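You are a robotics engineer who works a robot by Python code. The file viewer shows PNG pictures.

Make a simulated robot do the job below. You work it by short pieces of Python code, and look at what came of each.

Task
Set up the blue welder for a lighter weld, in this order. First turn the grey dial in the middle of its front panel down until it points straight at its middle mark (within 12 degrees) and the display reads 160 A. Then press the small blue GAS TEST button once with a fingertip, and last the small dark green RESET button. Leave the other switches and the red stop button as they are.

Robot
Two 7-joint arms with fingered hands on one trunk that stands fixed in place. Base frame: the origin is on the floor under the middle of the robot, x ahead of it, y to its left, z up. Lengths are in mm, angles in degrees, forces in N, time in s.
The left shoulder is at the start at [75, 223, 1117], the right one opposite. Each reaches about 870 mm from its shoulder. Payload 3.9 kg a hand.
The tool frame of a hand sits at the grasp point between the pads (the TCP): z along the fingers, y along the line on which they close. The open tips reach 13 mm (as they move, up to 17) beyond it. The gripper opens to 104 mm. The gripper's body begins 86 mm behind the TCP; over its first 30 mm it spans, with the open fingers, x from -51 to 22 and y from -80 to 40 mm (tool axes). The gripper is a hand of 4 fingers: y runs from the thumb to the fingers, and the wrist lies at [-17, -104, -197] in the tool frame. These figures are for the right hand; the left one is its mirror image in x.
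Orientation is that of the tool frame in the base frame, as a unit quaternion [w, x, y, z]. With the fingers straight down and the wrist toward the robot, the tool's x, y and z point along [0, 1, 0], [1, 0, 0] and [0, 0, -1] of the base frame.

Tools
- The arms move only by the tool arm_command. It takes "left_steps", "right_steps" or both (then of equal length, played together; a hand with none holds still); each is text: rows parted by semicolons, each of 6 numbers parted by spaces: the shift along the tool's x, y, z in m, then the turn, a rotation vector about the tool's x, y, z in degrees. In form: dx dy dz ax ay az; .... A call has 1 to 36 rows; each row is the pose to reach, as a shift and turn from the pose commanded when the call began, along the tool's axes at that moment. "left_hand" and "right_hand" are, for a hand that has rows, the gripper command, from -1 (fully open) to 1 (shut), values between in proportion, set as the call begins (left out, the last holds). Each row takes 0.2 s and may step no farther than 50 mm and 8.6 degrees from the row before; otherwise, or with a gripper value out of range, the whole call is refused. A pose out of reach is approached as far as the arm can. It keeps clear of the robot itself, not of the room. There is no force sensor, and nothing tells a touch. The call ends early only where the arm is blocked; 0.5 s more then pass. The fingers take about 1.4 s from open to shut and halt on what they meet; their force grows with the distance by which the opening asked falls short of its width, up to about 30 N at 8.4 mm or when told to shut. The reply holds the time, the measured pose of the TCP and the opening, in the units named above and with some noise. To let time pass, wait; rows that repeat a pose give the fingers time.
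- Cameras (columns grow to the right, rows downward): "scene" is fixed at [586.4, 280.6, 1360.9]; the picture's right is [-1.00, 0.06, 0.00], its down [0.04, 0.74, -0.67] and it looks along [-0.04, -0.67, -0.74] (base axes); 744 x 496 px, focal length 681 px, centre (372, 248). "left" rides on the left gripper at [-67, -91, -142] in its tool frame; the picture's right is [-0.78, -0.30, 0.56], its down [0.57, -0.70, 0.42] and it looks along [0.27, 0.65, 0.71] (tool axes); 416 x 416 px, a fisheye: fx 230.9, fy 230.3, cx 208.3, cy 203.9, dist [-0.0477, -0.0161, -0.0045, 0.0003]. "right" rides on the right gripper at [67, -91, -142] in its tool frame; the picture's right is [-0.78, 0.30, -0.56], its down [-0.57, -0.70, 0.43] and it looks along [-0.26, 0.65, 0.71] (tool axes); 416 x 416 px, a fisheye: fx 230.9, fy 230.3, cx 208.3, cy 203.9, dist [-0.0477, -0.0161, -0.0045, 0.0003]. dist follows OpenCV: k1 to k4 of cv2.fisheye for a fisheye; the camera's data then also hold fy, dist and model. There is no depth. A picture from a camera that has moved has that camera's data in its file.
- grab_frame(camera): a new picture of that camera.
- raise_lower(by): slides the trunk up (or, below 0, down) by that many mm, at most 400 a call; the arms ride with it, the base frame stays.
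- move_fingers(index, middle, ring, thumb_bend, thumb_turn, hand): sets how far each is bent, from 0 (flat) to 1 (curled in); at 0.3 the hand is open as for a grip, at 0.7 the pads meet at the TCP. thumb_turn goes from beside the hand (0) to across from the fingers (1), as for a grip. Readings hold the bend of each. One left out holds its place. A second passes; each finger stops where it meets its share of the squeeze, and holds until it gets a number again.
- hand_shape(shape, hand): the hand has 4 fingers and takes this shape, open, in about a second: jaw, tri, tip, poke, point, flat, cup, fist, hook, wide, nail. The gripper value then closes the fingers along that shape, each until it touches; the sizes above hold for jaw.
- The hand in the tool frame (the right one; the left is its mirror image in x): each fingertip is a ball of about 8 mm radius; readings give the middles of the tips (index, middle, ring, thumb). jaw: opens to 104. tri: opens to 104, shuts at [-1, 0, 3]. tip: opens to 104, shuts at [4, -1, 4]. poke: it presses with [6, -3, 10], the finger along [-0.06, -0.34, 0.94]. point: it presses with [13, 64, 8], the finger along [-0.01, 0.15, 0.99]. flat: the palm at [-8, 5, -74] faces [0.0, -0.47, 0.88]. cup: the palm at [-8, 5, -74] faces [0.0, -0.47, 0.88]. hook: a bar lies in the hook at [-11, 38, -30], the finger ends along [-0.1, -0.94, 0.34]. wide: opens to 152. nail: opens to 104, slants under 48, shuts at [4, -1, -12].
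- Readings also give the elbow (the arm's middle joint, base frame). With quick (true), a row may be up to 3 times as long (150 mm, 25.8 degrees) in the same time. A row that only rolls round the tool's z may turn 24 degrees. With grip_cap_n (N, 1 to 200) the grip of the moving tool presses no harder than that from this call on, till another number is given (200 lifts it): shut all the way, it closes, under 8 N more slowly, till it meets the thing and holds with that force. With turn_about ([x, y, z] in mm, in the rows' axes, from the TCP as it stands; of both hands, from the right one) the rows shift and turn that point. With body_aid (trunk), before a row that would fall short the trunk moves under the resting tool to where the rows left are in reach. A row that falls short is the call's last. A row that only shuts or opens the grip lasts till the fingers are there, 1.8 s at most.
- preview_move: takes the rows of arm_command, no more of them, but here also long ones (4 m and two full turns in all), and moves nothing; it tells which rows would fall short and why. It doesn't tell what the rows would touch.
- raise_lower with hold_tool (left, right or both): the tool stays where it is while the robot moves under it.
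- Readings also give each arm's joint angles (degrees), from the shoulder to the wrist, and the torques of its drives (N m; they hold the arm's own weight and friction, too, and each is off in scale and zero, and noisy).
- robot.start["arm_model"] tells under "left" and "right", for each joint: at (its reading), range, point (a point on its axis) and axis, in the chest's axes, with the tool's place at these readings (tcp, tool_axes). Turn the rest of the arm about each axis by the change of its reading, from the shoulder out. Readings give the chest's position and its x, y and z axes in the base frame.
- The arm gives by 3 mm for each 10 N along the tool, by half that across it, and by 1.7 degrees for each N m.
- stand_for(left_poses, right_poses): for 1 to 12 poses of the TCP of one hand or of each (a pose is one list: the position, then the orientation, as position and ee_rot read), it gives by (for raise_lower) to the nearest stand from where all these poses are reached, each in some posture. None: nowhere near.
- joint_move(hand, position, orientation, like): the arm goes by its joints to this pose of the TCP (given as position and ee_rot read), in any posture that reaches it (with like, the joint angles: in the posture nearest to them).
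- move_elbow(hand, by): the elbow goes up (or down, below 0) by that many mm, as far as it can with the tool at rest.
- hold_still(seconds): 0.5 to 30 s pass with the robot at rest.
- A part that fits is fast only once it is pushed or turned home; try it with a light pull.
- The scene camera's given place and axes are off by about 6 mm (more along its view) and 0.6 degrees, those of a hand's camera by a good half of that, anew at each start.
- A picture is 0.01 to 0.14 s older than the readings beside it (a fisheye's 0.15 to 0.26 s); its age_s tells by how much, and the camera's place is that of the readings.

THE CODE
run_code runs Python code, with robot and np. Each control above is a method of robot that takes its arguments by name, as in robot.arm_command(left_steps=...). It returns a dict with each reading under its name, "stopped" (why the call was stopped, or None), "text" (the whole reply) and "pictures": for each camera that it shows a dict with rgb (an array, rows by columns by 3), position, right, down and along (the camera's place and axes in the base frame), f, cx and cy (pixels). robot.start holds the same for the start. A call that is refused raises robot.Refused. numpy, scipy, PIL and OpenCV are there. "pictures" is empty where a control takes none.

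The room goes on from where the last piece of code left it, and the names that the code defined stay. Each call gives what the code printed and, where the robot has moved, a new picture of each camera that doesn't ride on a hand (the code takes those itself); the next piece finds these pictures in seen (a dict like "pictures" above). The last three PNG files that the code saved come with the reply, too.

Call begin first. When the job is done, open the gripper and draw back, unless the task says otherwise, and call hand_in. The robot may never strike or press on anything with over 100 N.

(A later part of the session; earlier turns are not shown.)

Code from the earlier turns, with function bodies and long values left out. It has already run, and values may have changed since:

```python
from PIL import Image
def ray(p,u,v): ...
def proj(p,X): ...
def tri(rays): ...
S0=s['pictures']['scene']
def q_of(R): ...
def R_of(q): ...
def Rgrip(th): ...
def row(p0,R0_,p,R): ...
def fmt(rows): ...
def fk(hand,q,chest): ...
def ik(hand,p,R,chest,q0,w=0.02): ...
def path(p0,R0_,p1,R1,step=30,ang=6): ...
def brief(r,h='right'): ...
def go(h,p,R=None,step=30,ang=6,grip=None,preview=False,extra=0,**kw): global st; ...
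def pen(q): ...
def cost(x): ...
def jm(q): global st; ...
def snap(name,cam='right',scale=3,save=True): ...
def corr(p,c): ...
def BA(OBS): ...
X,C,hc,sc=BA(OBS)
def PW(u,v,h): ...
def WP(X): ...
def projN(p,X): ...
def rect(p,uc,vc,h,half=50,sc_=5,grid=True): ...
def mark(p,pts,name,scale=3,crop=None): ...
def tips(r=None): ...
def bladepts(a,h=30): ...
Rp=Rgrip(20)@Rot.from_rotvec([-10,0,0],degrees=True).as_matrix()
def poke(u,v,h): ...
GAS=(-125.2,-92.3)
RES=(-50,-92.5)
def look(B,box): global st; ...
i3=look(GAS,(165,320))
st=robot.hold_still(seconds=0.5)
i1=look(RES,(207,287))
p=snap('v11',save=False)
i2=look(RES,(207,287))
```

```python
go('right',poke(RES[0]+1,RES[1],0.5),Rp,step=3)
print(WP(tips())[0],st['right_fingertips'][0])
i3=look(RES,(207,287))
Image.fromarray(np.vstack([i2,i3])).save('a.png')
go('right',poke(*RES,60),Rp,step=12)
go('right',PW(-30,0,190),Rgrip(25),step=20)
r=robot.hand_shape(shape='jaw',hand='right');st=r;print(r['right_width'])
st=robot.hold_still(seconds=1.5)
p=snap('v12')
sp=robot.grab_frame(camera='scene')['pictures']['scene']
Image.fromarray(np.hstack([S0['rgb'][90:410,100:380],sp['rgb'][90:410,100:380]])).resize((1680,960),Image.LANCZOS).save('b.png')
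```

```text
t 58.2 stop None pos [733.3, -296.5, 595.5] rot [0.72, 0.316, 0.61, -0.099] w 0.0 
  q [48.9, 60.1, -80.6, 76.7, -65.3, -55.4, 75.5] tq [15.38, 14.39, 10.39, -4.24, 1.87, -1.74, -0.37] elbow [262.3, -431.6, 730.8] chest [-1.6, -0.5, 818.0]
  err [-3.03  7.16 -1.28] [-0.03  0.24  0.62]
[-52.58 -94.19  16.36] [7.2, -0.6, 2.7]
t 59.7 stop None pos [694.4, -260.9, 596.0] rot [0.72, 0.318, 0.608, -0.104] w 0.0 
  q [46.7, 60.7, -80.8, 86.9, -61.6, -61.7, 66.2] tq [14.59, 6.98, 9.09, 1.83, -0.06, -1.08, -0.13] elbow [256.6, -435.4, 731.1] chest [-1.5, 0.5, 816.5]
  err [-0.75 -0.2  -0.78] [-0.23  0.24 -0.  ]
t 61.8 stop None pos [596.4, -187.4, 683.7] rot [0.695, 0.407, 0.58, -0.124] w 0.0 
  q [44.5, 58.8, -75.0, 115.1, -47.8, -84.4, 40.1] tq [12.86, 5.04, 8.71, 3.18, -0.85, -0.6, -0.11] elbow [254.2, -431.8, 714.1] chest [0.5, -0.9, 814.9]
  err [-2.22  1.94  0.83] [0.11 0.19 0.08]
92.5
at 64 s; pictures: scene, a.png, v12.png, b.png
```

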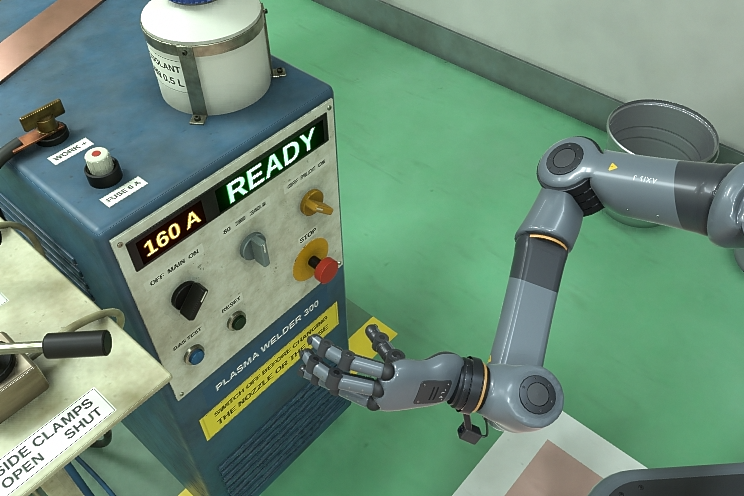

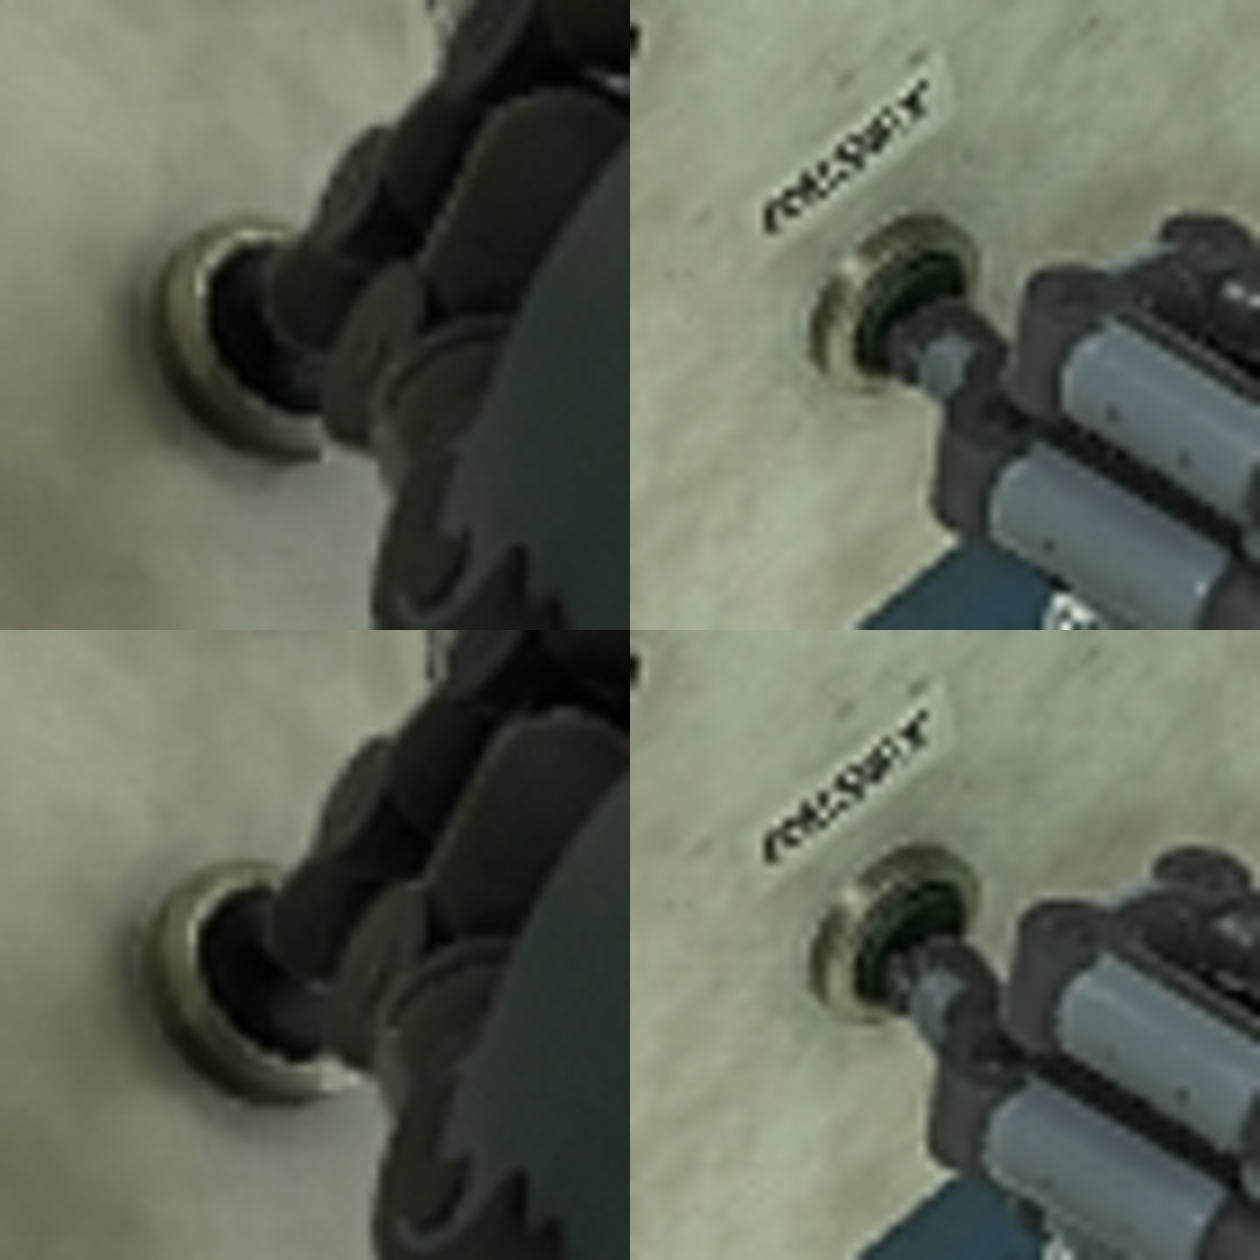

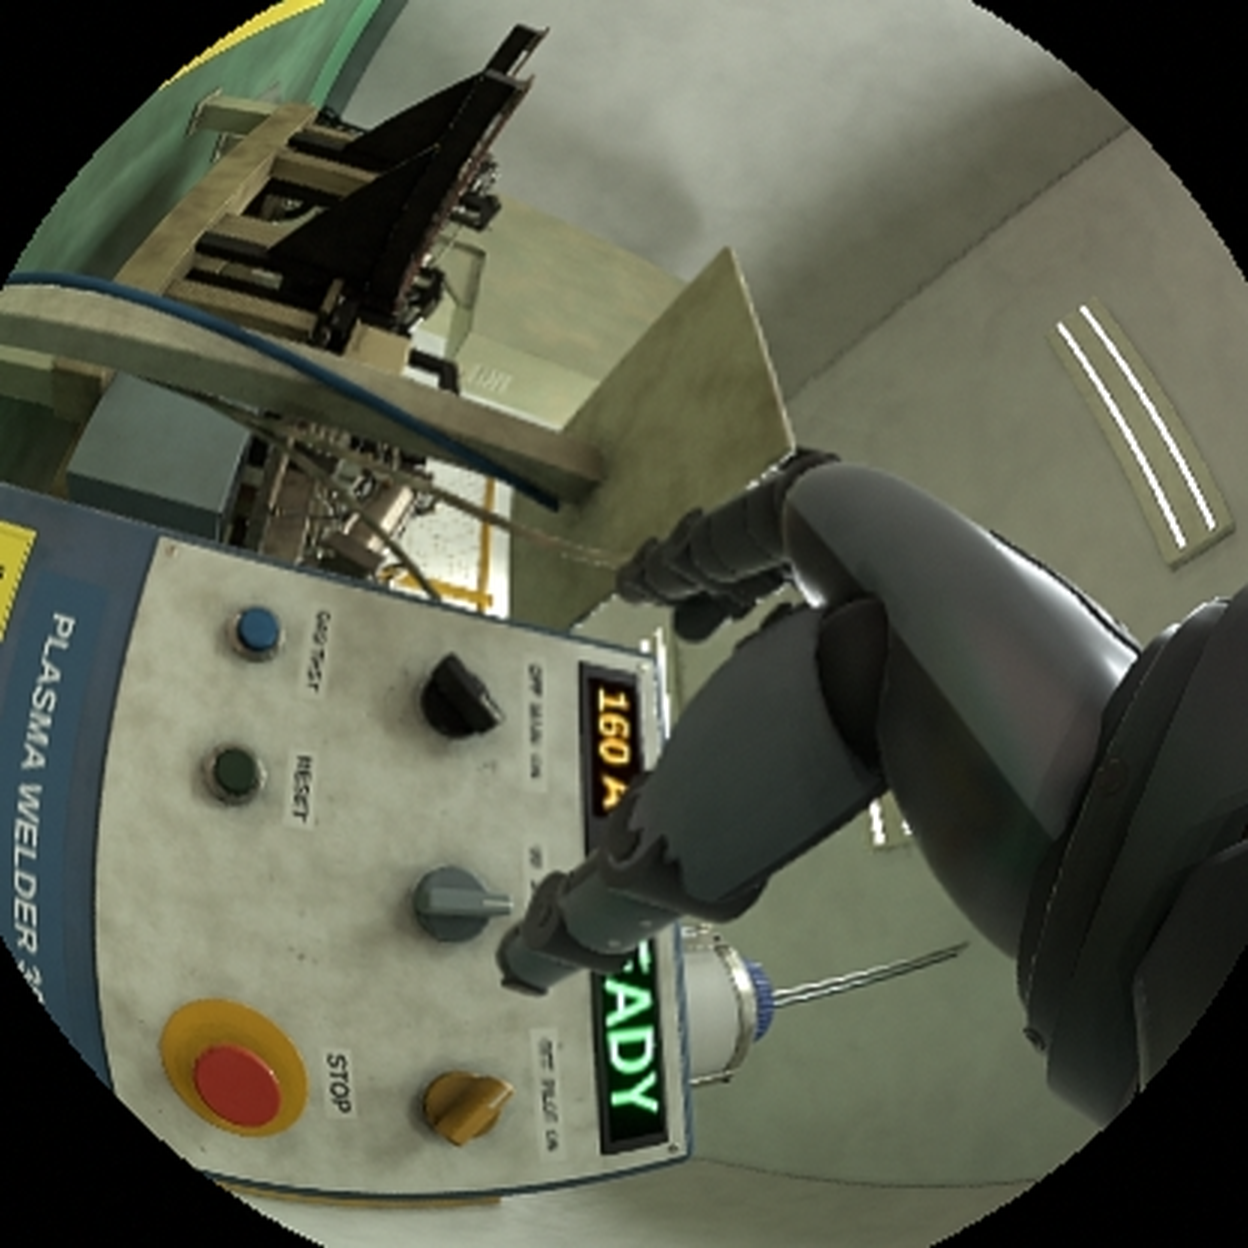

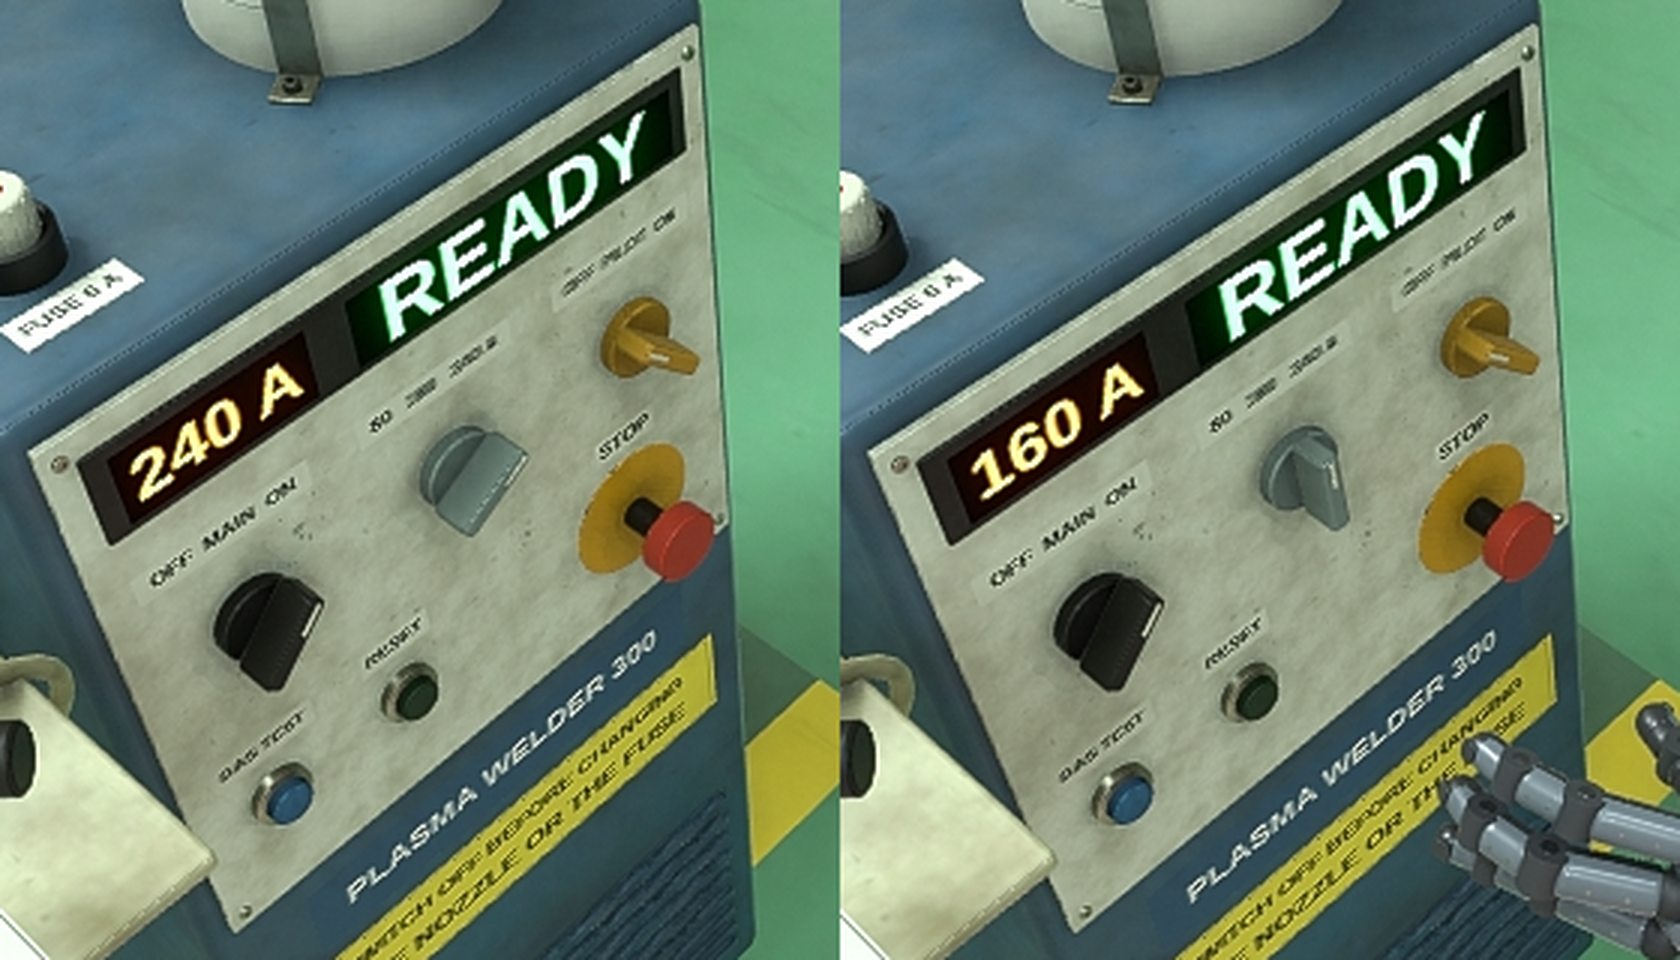

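Request:
hand_in()

```text
Handed in.
```

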